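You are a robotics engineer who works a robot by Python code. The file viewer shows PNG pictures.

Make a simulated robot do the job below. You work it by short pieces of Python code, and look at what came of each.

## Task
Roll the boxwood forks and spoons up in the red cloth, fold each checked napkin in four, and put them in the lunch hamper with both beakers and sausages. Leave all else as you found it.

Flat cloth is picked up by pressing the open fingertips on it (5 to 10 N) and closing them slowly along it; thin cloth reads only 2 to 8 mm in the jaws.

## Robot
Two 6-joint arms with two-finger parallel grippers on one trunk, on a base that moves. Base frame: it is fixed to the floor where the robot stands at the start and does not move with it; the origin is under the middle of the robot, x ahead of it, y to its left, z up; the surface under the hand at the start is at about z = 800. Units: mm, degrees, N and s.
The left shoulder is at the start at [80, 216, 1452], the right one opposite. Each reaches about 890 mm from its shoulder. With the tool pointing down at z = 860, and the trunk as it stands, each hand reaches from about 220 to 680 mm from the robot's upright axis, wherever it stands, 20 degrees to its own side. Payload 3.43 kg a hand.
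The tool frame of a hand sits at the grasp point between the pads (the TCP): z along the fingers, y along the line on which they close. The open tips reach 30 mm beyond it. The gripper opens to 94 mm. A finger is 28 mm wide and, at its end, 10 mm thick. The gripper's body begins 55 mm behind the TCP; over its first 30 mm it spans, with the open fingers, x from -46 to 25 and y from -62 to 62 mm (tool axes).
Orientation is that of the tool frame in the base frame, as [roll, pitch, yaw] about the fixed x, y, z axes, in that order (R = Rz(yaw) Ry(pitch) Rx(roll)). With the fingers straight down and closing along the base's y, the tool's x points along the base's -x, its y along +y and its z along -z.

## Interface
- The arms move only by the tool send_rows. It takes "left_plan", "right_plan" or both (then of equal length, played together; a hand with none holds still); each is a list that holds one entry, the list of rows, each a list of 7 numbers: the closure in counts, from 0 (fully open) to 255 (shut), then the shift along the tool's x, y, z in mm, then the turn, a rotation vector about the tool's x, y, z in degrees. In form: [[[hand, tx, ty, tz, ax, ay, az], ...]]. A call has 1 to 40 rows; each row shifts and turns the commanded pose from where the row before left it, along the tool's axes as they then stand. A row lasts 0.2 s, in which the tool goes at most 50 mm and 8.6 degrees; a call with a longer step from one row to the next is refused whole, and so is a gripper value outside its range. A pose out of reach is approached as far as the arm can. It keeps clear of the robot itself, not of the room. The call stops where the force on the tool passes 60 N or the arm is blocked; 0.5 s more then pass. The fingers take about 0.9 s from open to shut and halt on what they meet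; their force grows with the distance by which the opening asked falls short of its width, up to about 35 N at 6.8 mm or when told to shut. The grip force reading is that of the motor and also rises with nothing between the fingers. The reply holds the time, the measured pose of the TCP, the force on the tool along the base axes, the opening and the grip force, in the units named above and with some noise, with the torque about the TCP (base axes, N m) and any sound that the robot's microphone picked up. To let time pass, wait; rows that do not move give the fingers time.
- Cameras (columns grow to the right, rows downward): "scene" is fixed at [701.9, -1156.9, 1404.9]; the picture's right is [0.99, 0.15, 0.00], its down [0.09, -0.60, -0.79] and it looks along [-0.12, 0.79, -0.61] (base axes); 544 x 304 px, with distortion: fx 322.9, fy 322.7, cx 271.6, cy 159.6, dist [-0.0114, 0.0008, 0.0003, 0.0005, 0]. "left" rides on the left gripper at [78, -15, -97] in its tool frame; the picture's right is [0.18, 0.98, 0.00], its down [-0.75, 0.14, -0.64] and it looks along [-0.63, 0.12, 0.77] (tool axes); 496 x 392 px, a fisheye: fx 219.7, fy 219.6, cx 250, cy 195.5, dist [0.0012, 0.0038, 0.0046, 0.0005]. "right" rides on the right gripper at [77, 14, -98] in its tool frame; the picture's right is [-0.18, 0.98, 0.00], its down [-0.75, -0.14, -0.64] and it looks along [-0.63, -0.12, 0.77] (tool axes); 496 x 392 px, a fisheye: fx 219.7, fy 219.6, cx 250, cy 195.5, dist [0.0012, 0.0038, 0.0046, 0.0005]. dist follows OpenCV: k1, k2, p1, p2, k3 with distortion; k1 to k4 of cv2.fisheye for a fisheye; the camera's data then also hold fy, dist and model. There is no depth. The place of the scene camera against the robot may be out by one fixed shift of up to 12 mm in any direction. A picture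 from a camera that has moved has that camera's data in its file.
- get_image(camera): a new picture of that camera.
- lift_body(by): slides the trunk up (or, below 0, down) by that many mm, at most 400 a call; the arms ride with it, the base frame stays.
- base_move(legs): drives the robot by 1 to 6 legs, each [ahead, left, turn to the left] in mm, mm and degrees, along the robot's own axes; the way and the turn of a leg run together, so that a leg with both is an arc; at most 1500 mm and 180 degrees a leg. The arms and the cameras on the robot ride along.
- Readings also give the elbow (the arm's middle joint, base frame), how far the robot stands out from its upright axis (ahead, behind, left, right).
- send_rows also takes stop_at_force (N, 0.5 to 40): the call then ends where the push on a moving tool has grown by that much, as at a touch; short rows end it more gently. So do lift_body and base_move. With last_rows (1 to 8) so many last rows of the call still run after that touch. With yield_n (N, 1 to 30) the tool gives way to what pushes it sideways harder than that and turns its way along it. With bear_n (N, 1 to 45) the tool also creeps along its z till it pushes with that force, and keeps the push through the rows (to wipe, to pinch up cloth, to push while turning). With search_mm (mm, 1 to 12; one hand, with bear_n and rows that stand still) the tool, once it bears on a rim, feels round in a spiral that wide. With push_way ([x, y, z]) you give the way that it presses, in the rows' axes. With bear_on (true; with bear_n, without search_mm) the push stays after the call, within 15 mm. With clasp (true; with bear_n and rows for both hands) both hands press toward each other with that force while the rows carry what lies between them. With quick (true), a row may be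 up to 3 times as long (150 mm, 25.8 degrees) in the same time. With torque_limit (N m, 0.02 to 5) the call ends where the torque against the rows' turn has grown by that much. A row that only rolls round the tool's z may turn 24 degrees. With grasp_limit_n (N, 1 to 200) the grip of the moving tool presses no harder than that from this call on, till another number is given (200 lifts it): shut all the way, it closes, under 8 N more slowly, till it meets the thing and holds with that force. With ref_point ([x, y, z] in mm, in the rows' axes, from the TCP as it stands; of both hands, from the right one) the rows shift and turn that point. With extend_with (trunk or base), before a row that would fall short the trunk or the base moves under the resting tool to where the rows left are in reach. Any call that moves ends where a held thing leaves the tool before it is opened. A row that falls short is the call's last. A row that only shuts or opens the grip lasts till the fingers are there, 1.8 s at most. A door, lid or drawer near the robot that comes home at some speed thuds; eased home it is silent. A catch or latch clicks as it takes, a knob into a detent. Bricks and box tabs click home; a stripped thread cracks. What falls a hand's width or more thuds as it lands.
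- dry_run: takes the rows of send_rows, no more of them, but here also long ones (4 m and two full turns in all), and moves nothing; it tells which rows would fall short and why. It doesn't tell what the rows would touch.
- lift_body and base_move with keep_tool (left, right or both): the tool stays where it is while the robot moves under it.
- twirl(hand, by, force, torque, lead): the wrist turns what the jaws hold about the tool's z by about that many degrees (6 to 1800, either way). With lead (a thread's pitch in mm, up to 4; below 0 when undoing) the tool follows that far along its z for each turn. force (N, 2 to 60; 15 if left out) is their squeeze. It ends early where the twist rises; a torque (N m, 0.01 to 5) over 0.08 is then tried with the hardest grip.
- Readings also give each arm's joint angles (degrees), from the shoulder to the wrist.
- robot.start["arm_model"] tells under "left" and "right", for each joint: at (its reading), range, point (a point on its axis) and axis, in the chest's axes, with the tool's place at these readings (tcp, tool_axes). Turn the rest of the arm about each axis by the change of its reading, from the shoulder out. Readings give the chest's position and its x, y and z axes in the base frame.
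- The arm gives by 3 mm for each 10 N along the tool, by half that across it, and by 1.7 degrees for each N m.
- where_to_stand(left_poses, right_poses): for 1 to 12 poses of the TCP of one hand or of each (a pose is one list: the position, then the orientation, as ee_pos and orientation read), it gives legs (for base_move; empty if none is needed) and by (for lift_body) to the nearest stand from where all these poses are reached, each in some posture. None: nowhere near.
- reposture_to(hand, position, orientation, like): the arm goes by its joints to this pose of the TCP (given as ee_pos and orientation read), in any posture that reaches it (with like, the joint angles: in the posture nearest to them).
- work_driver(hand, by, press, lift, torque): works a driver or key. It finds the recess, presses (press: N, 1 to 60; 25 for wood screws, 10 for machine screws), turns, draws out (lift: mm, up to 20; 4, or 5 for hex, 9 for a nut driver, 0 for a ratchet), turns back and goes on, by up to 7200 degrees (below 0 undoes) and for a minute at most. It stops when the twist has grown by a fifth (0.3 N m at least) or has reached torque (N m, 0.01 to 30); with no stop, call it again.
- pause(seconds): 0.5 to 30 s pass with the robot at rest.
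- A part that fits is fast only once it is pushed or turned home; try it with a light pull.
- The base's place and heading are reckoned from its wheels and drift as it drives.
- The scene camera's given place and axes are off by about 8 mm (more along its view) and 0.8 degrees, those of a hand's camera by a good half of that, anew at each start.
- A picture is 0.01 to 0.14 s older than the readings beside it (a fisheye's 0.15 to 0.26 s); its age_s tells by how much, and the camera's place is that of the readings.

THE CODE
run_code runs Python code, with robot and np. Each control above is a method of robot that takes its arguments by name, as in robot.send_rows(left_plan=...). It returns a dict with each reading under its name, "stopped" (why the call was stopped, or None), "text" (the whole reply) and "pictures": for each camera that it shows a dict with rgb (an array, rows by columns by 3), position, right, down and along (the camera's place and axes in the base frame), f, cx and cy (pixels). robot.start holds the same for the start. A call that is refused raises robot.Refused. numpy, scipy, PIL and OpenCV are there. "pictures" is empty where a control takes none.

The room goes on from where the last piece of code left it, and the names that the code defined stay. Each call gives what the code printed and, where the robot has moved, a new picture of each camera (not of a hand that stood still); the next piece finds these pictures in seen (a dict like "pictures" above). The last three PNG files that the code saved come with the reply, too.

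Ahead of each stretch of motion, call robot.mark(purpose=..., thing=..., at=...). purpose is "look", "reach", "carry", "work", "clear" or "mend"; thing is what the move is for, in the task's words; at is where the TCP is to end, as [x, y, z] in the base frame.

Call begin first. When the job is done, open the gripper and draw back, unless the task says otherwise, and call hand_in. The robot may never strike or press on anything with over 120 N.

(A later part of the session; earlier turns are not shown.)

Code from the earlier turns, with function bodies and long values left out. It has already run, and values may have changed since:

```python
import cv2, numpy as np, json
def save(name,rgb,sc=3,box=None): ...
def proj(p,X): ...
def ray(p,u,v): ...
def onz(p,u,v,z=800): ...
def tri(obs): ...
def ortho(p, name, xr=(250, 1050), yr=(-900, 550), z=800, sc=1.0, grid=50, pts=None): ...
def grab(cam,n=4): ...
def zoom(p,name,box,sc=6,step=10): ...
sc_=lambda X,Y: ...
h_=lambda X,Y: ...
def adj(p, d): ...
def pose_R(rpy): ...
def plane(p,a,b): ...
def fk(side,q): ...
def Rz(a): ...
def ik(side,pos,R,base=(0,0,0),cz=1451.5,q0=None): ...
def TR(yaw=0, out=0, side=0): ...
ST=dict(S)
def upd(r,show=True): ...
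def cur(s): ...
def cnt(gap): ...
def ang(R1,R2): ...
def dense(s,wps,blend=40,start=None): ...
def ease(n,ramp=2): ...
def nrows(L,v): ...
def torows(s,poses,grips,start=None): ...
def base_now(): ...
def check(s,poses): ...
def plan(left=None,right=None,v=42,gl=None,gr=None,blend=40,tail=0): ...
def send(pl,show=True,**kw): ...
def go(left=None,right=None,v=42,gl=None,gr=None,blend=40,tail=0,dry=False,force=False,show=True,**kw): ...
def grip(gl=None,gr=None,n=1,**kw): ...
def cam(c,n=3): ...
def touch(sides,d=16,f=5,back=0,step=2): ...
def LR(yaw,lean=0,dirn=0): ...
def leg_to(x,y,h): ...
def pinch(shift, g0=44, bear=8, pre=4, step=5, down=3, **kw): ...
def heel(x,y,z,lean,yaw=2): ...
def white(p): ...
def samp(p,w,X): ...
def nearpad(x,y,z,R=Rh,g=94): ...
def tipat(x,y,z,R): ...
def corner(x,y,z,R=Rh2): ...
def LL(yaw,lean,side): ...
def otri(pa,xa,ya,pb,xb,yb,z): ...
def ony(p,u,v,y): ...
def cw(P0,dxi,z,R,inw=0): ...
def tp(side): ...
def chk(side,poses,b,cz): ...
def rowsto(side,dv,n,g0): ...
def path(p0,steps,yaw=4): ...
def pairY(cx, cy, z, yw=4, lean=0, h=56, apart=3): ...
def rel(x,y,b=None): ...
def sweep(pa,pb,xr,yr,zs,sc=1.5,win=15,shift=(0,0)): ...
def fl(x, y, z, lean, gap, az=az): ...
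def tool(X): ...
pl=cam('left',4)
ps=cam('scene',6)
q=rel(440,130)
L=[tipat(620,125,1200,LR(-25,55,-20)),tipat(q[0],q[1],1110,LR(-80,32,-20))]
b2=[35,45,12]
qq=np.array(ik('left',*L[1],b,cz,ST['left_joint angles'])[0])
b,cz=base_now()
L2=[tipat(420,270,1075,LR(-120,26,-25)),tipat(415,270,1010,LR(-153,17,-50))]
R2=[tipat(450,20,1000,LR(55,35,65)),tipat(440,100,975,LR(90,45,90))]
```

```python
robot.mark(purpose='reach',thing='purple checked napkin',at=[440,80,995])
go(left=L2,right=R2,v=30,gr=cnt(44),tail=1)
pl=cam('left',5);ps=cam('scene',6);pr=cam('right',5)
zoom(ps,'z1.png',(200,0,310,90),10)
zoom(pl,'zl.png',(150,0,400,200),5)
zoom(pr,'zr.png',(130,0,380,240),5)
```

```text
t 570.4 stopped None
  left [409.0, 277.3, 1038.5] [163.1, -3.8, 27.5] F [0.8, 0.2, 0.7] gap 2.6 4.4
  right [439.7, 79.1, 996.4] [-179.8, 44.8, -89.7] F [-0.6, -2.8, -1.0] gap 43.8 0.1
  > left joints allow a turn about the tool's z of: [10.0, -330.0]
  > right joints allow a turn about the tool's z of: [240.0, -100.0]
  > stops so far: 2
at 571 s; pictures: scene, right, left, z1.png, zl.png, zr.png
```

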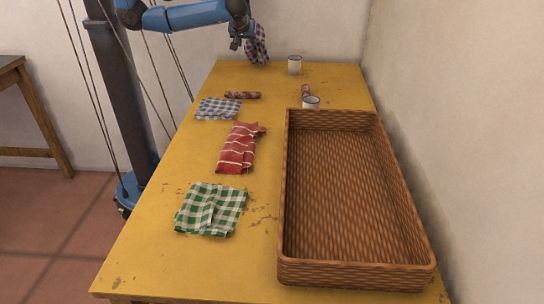

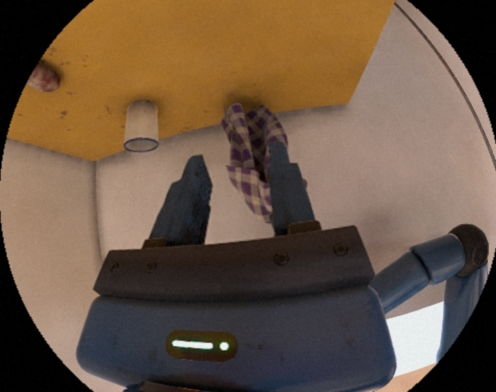

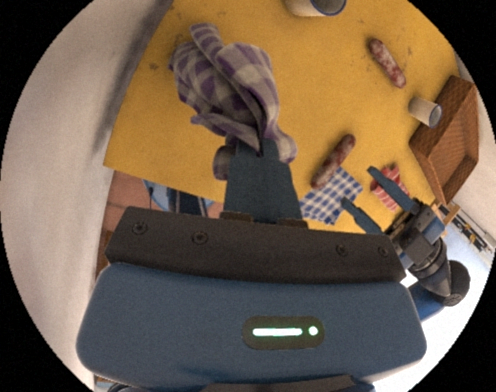

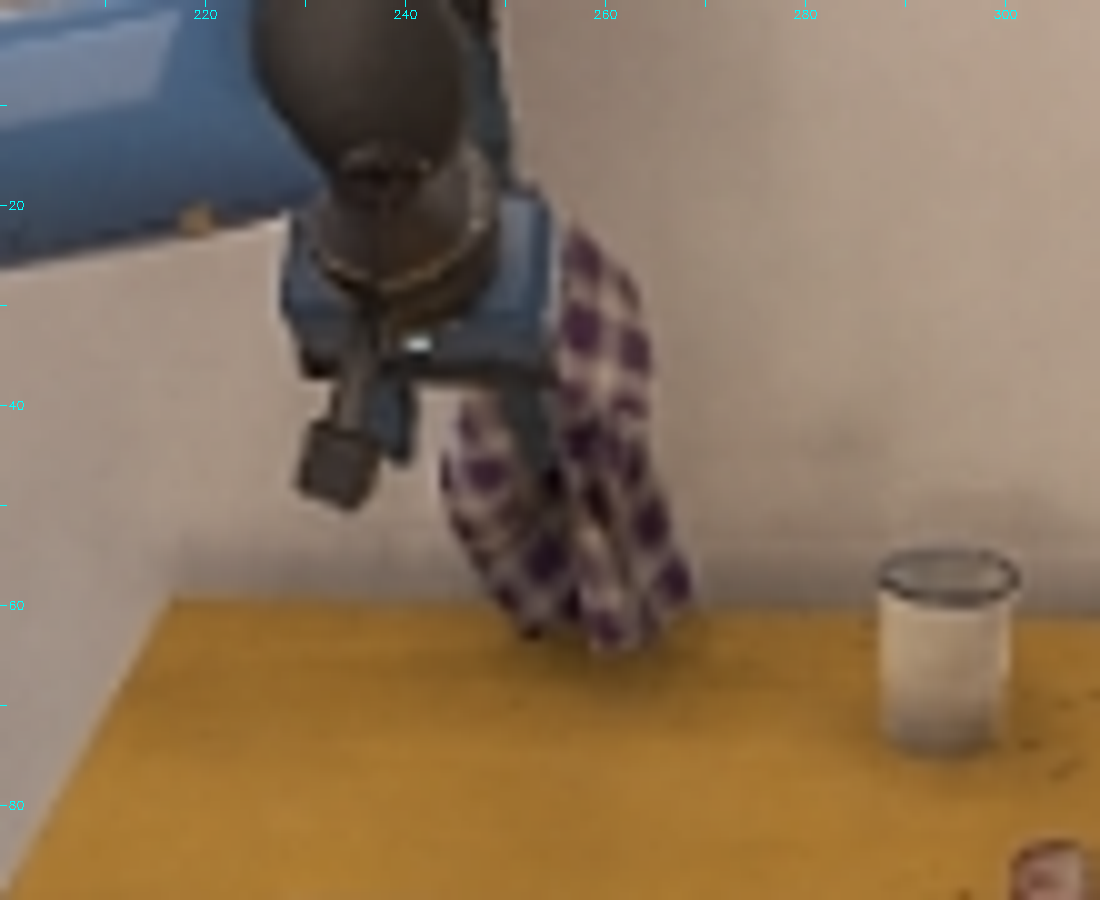

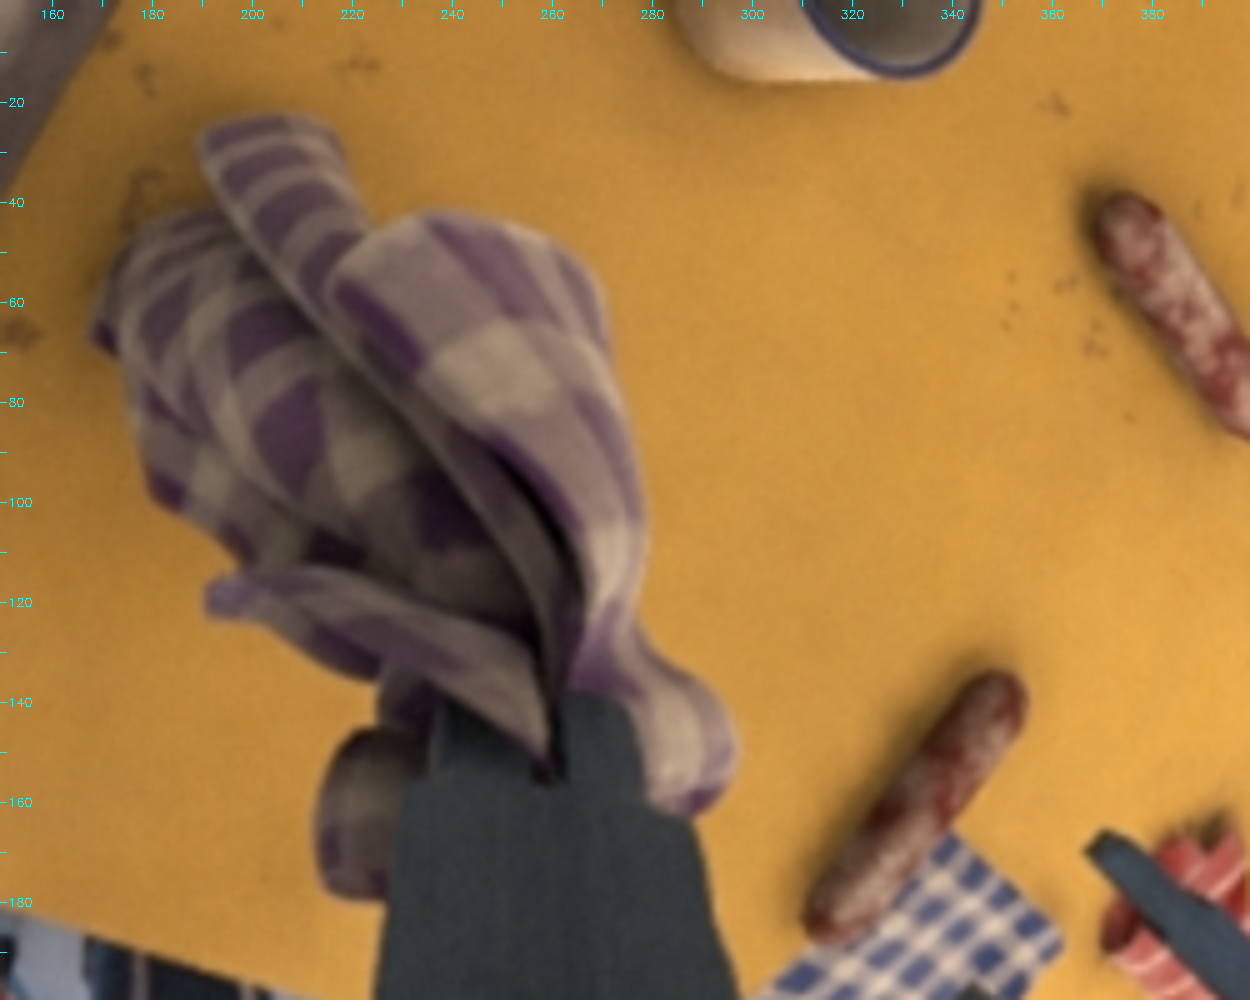

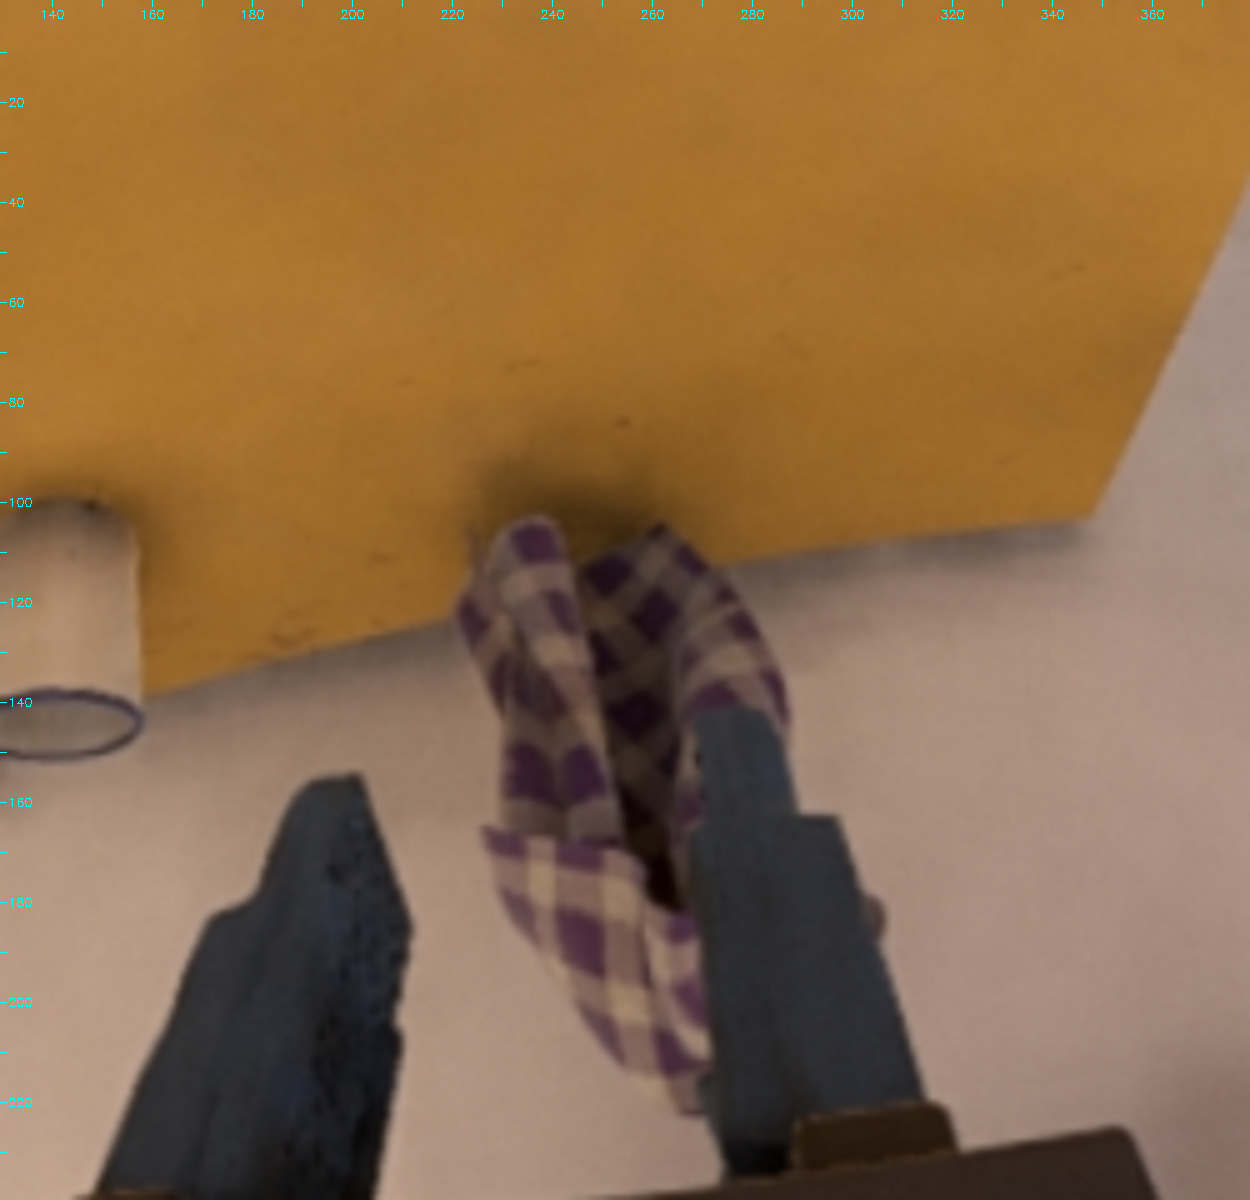

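```python
def epi(pa,u,v,pb,ds):
    d=ray(pa,u,v); d=np.array(d)/np.linalg.norm(d)
    return [(np.round(pa['position']+d*s).tolist(),np.round(proj(pb,np.array(pa['position'])+d*s)).tolist()) for s in ds]
for nm,(u,v) in {'B':(226,165),'hem':(257,171),'white1':(238,177),'purple':(246,187),'fold':(232,184)}.items():
    print(nm,epi(pr,u,v,pl,(270,285,300,315,330,345)))
print(epi(pr,226,165,ps,(270,285,300,315,330,345)))
zoom(pr,'zr.png',(205,140,295,230),12)
zoom(pl,'zl.png',(200,25,310,145),10)
```

```text
B [([473.0, 207.0, 945.0], [314.0, 111.0]), ([476.0, 222.0, 942.0], [305.0, 100.0]), ([479.0, 236.0, 938.0], [296.0, 89.0]), ([482.0, 250.0, 934.0], [286.0, 78.0]), ([485.0, 264.0, 931.0], [276.0, 66.0]), ([488.0, 279.0, 927.0], [266.0, 55.0])]
hem [([437.0, 215.0, 957.0], [293.0, 139.0]), ([438.0, 230.0, 954.0], [282.0, 129.0]), ([439.0, 244.0, 951.0], [271.0, 120.0]), ([440.0, 259.0, 948.0], [259.0, 110.0]), ([441.0, 274.0, 945.0], [246.0, 100.0]), ([442.0, 288.0, 942.0], [233.0, 90.0])]
white1 [([461.0, 213.0, 961.0], [311.0, 122.0]), ([463.0, 228.0, 959.0], [302.0, 112.0]), ([466.0, 242.0, 956.0], [292.0, 100.0]), ([468.0, 257.0, 953.0], [281.0, 89.0]), ([470.0, 271.0, 950.0], [269.0, 77.0]), ([473.0, 286.0, 947.0], [257.0, 65.0])]
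purple [([453.0, 217.0, 974.0], [311.0, 132.0]), ([455.0, 231.0, 972.0], [301.0, 121.0]), ([457.0, 246.0, 970.0], [290.0, 110.0]), ([459.0, 261.0, 968.0], [279.0, 98.0]), ([461.0, 275.0, 966.0], [266.0, 86.0]), ([463.0, 290.0, 964.0], [253.0, 74.0])]
fold [([469.0, 213.0, 969.0], [321.0, 119.0]), ([472.0, 228.0, 967.0], [312.0, 107.0]), ([475.0, 242.0, 964.0], [302.0, 95.0]), ([478.0, 257.0, 962.0], [292.0, 82.0]), ([481.0, 271.0, 959.0], [281.0, 69.0]), ([483.0, 286.0, 957.0], [269.0, 56.0])]
[([473.0, 207.0, 945.0], [261.0, 43.0]), ([476.0, 222.0, 942.0], [262.0, 43.0]), ([479.0, 236.0, 938.0], [263.0, 43.0]), ([482.0, 250.0, 934.0], [264.0, 42.0]), ([485.0, 264.0, 931.0], [266.0, 42.0]), ([488.0, 279.0, 927.0], [267.0, 42.0])]
at 571 s; pictures: zr.png, zl.png
```

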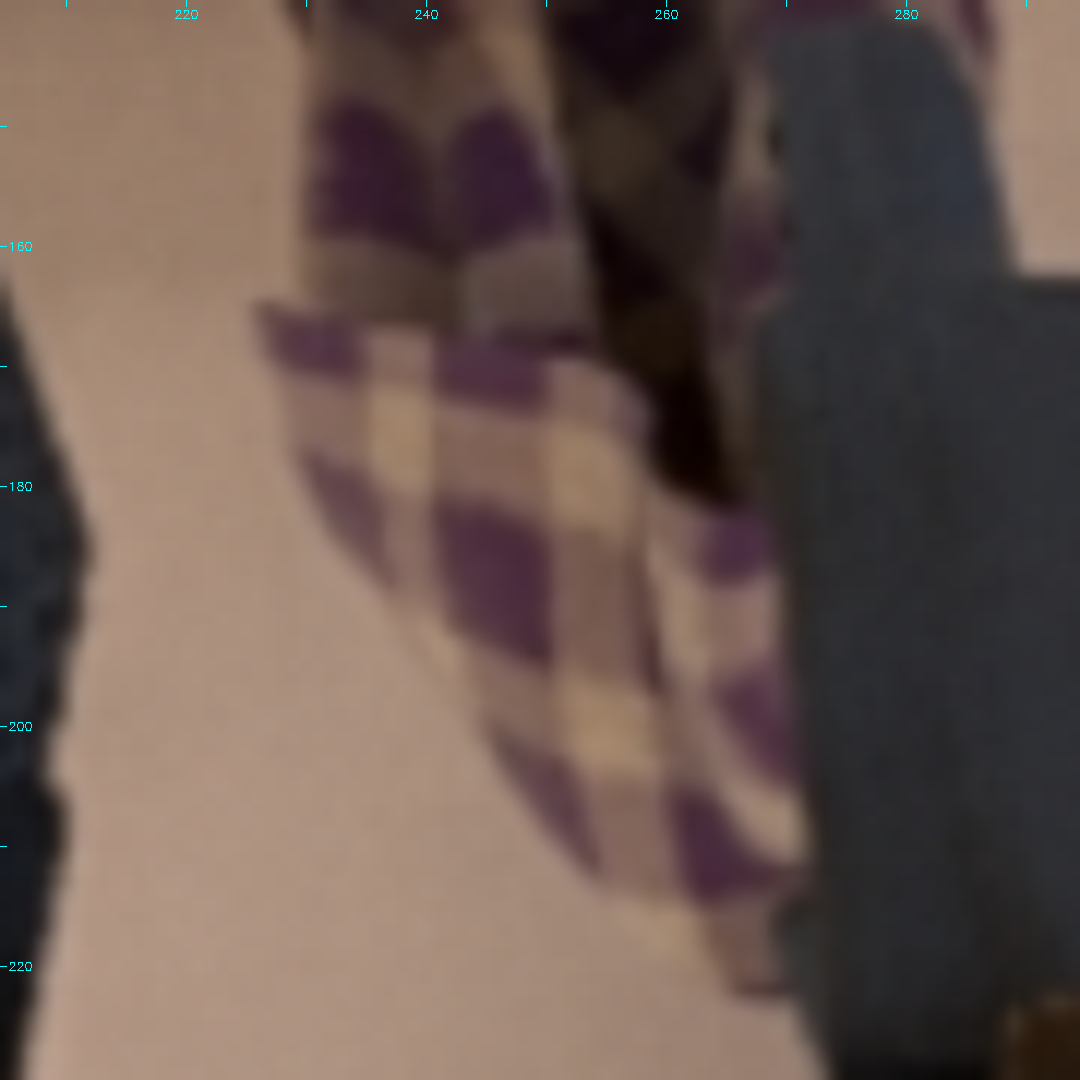

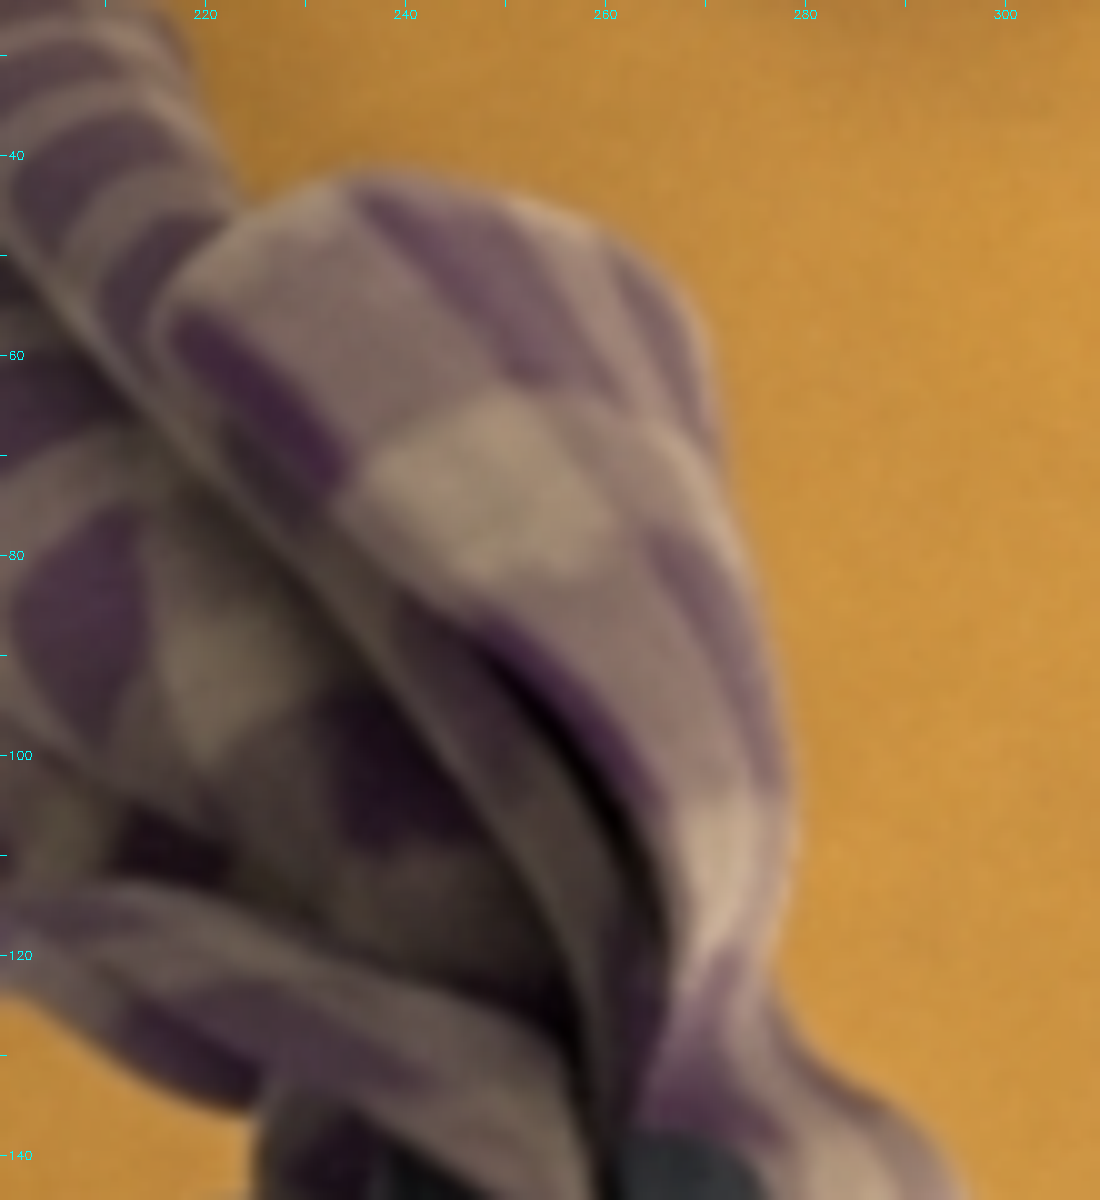

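```python
robot.mark(purpose='work',thing='purple checked napkin',at=[385,165,915])
b,cz=base_now()
L3=[tipat(400,215,965,LR(-150,32,-60)),tipat(392,160,905,LR(-150,45,-62))]
R3=[tipat(500,20,950,LR(80,25,90))]
print(chk('left',L3+[tipat(392,140,840,LR(-150,45,-62))],b,cz),chk('right',R3,b,cz))
go(left=L3,right=R3,v=24,dry=True)
go(left=L3,right=R3,v=24,tail=1)
pl=cam('left',5);ps=cam('scene',6);pr=cam('right',5)
zoom(ps,'z1.png',(200,20,310,110),10)
zoom(pl,'zl.png',(120,0,370,200),5)
zoom(pr,'zr.png',(180,60,430,260),5)
```

```text
[(113, -89, 0.0), (99, -71, 0.0), (85, -59, 4.5)] [(102, -95, 0.0)]
ik left worst 0 [  -4.5  -15.7    0.    99.7   44.4  -71.5 -167.6] elbow z 1136.0 rows 10
ik right worst 0 [  0.8  -1.    0.  102.4  24.6 -95.5 -65. ] elbow z 1136.0 rows 10
every row is in reach
t 573.4 stopped None
  left [381.4, 178.7, 926.1] [135.3, 1.1, 29.7] F [-1.3, 3.3, 0.5] gap 2.6 3.4
  right [499.6, 6.7, 977.2] [175.5, 24.9, -101.1] F [-0.9, -2.0, 0.4] gap 43.8 0.1
  > left joints allow a turn about the tool's z of: [0.0, -340.0]
  > right joints allow a turn about the tool's z of: [230.0, -100.0]
  > stops so far: 2
at 573 s; pictures: scene, right, left, z1.png, zl.png, zr.png
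```

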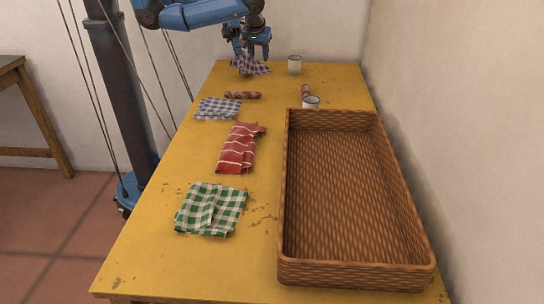

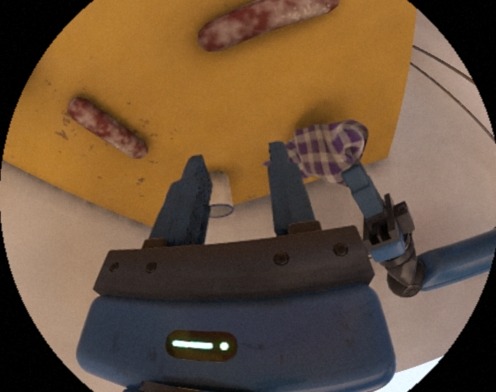

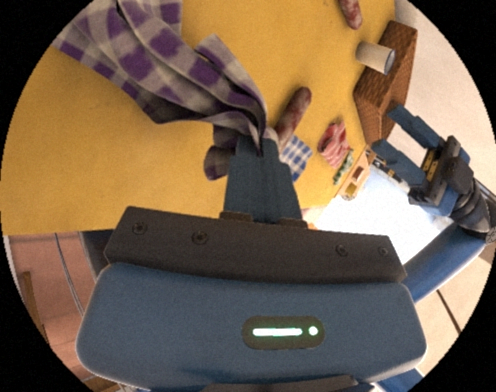

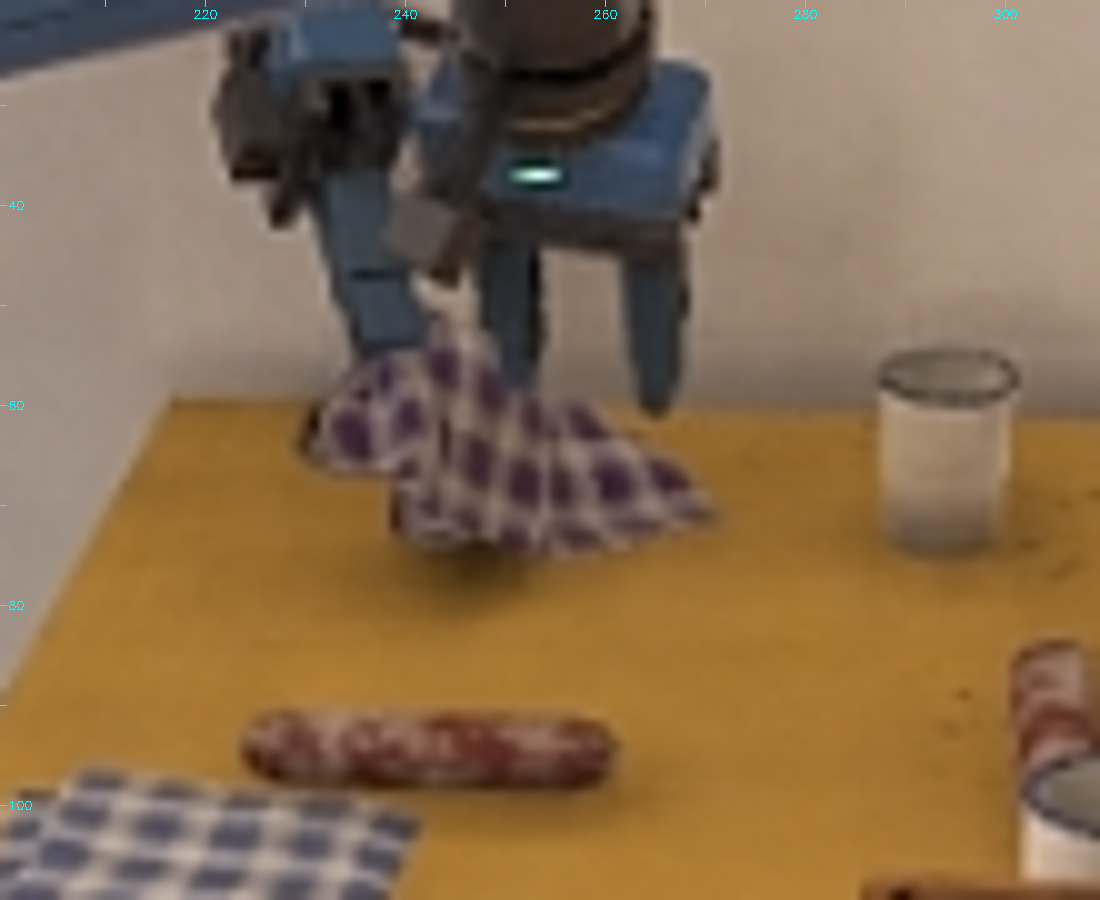

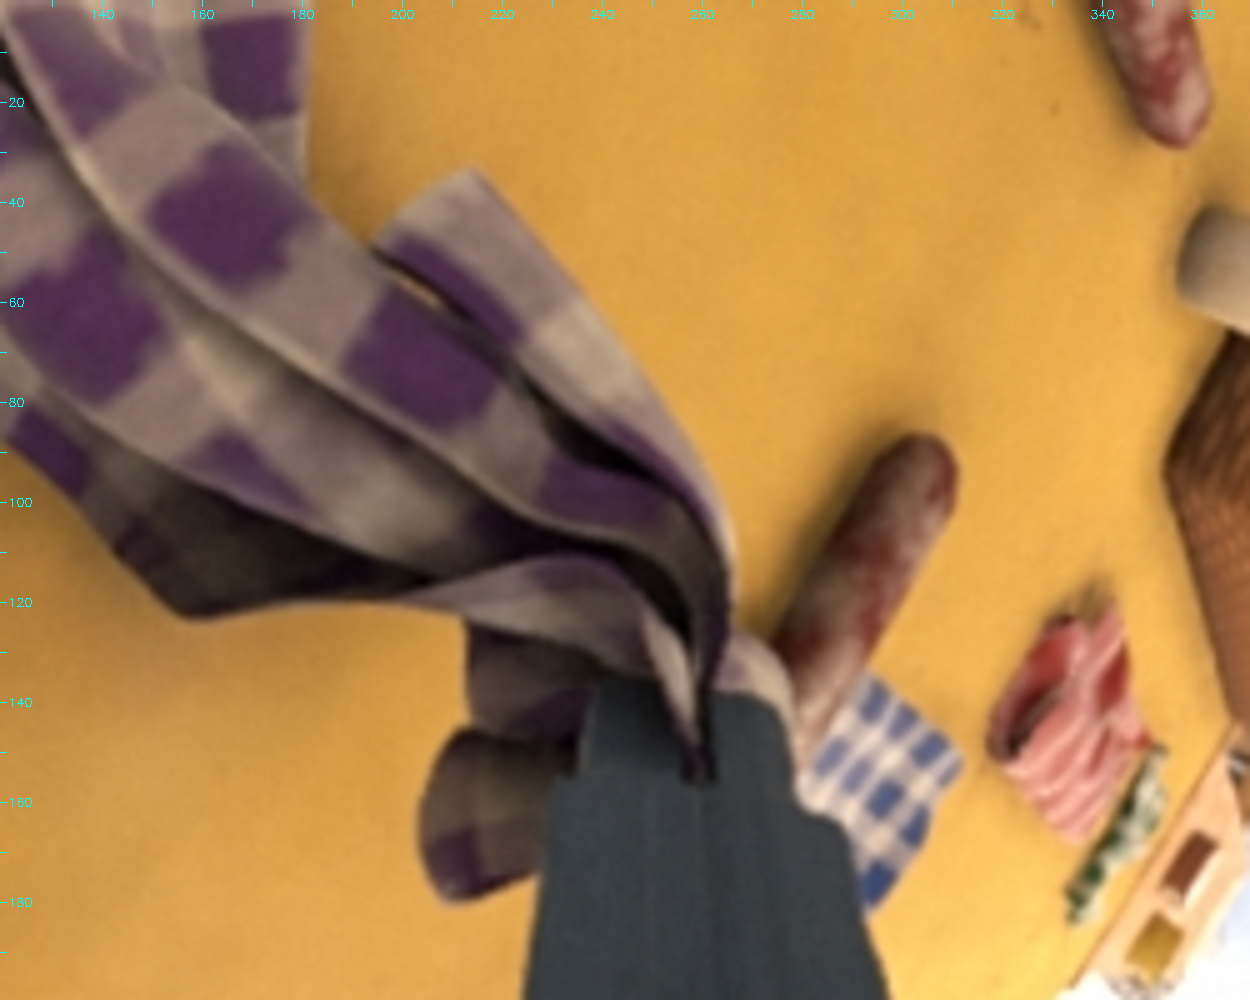

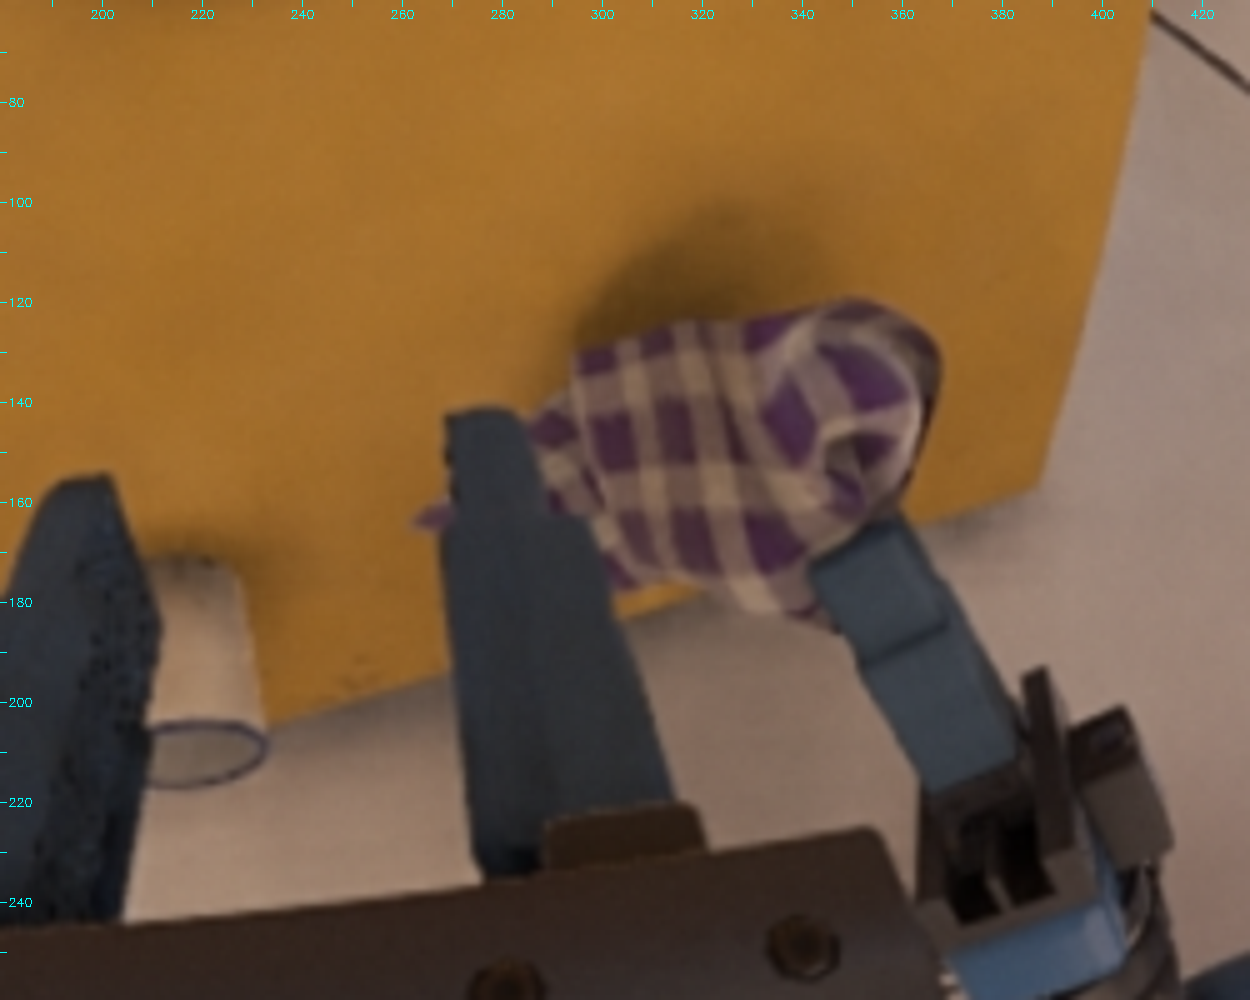

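```python
zoom(pl,'zl.png',(30,0,300,190),5)
ortho(pl,'ol.png',(330,580),(120,420),808,4,25)
print('C',tri([(pr,262,163.5),(ps,271.5,71)]))
print('B',tri([(pr,294,130),(ps,254,75)]), epi(pr,294,130,pl,(290,305,320,335)))
print('D',onz(pl,55,47,803))
ps=cam('scene',12);zoom(ps,'z1.png',(220,45,290,90),16)
```

```text
C (array([518.16915074, 222.18364343, 818.02006292]), [array([ 0.1, -0.4]), array([ 0.1, -0.1])])
B (array([449.65482149, 154.74986569, 822.24949782]), [array([-0.3,  0.3]), array([-0.2,  0.1])]) [([451.0, 120.0, 851.0], [269.0, 87.0]), ([450.0, 131.0, 841.0], [256.0, 80.0]), ([450.0, 143.0, 832.0], [242.0, 72.0]), ([449.0, 154.0, 822.0], [227.0, 64.0])]
D [399.78864317 287.60592841 803.        ]
at 573 s; pictures: zl.png, ol.png, z1.png
```

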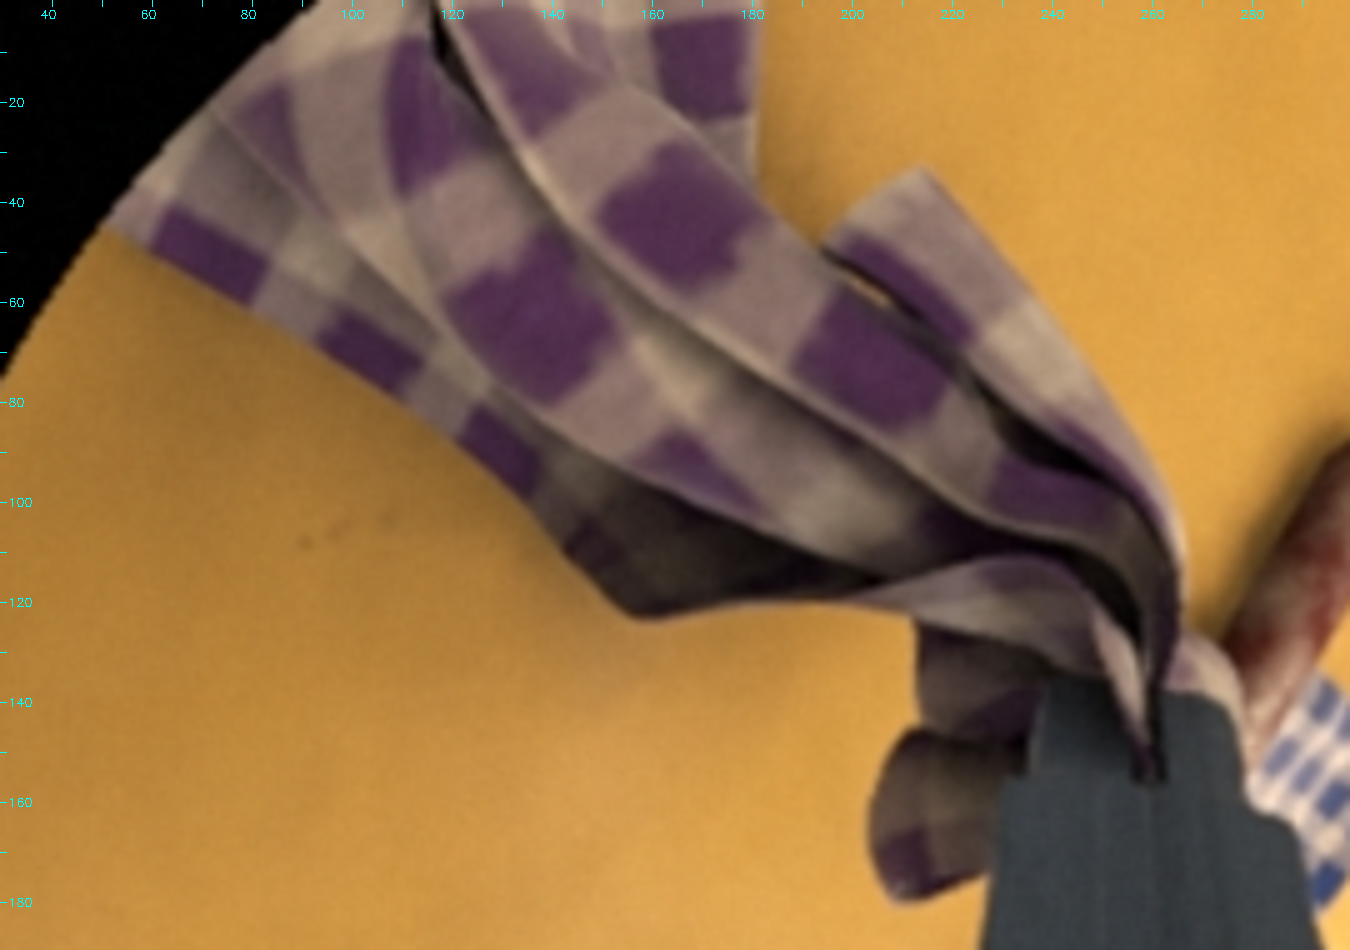

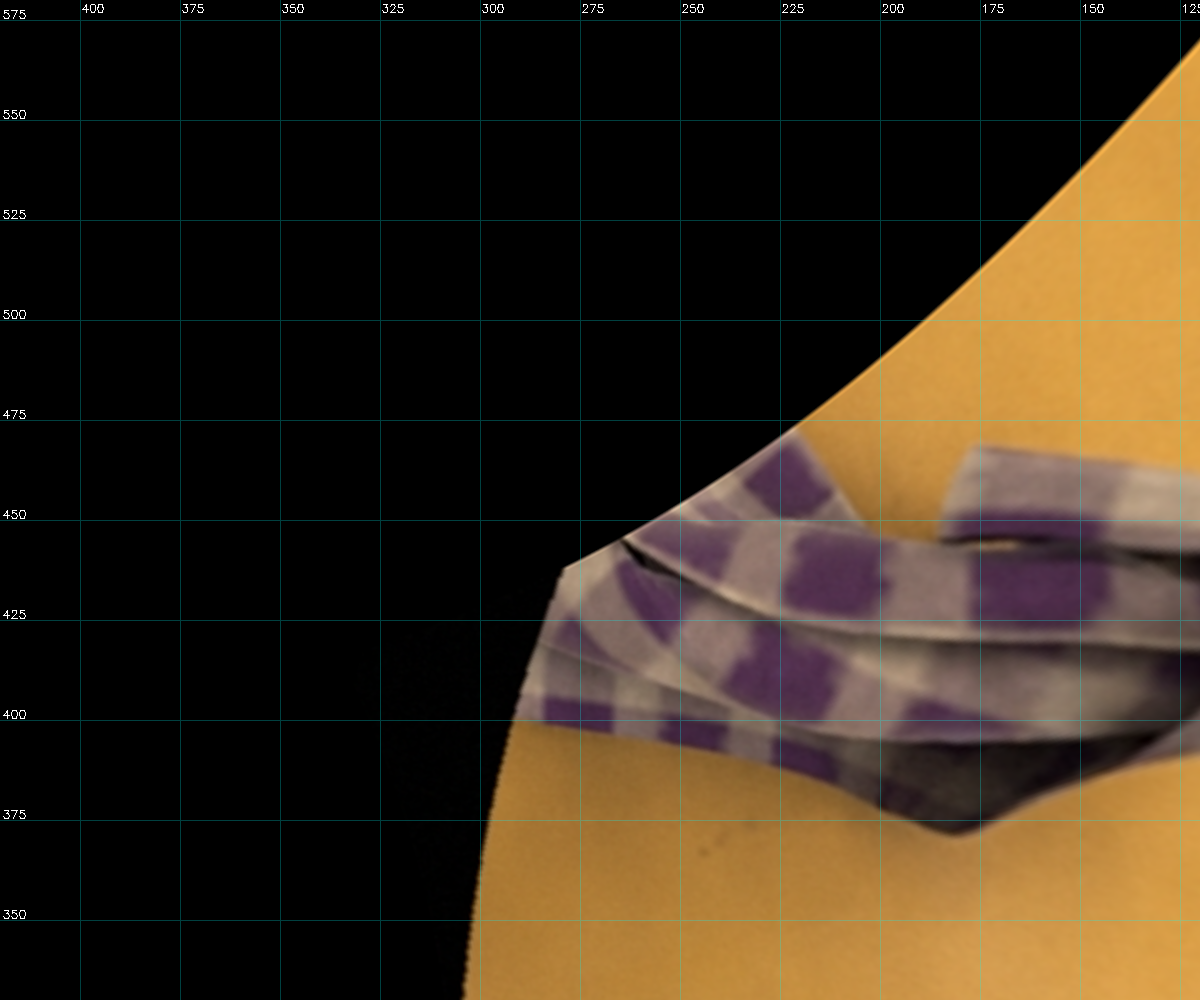

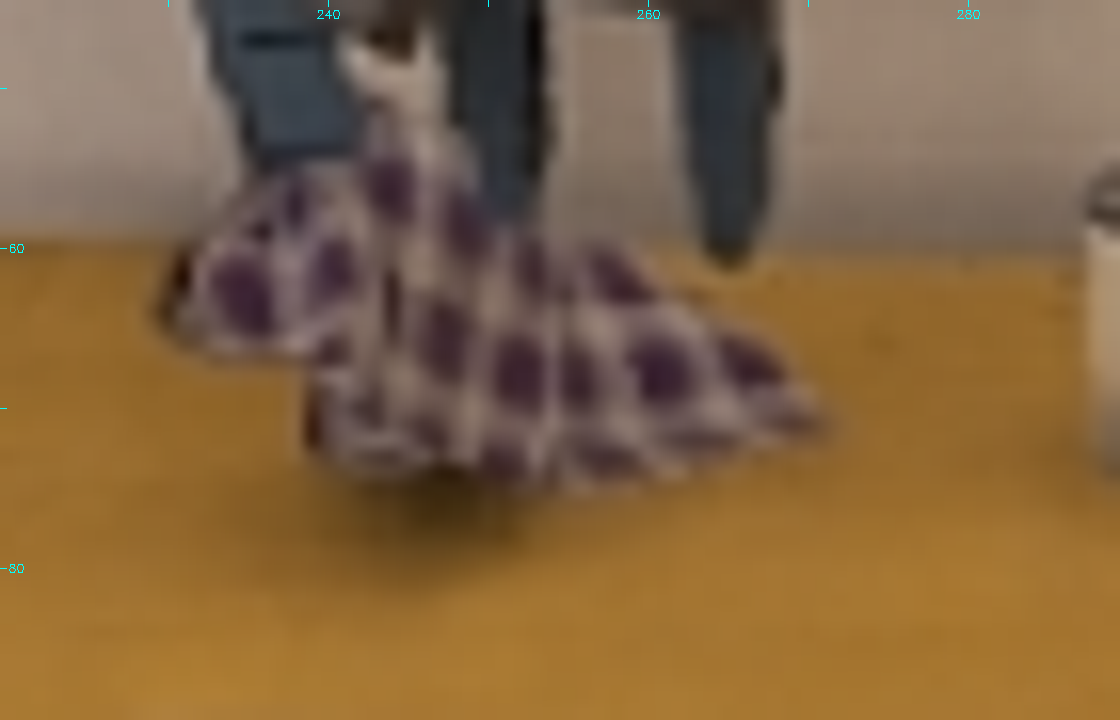

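```python
robot.mark(purpose='work',thing='purple checked napkin',at=[375,225,855])
L3=[tipat(392,165,875,LR(-146,42,-62)),tipat(390,200,832,LR(-142,38,-62))]
R3=[tipat(490,85,890,LR(80,12,90))]
go(left=L3,right=R3,v=14,dry=True)
go(left=L3,right=R3,v=14,tail=1)
pl=cam('left',5);ps=cam('scene',6);pr=cam('right',5)
zoom(pl,'zl.png',(60,0,340,200),4)
zoom(pr,'zr.png',(180,40,460,260),4)
ortho(pr,'or.png',(330,580),(60,360),805,4,25)
```

```text
ik left worst 0 [  -0.2  -11.4    0.    85.9   39.6  -68.1 -167.2] elbow z 1137.0 rows 9
ik right worst 0 [-16.8   3.8   0.   89.1  10.5 -87.1 -51. ] elbow z 1137.0 rows 9
every row is in reach
t 575.5 stopped None
  left [381.2, 216.3, 855.7] [142.2, 6.4, 35.5] F [-0.3, 1.3, -0.1] gap 2.6 3.9
  right [490.0, 78.7, 918.9] [177.7, 11.8, -100.4] F [-0.4, -3.8, 3.5] gap 43.8 0.1
  > left joints allow a turn about the tool's z of: [0.0, -340.0]
  > right joints allow a turn about the tool's z of: [220.0, -120.0]
  > stops so far: 2
at 576 s; pictures: scene, right, left, zl.png, zr.png, or.png
```

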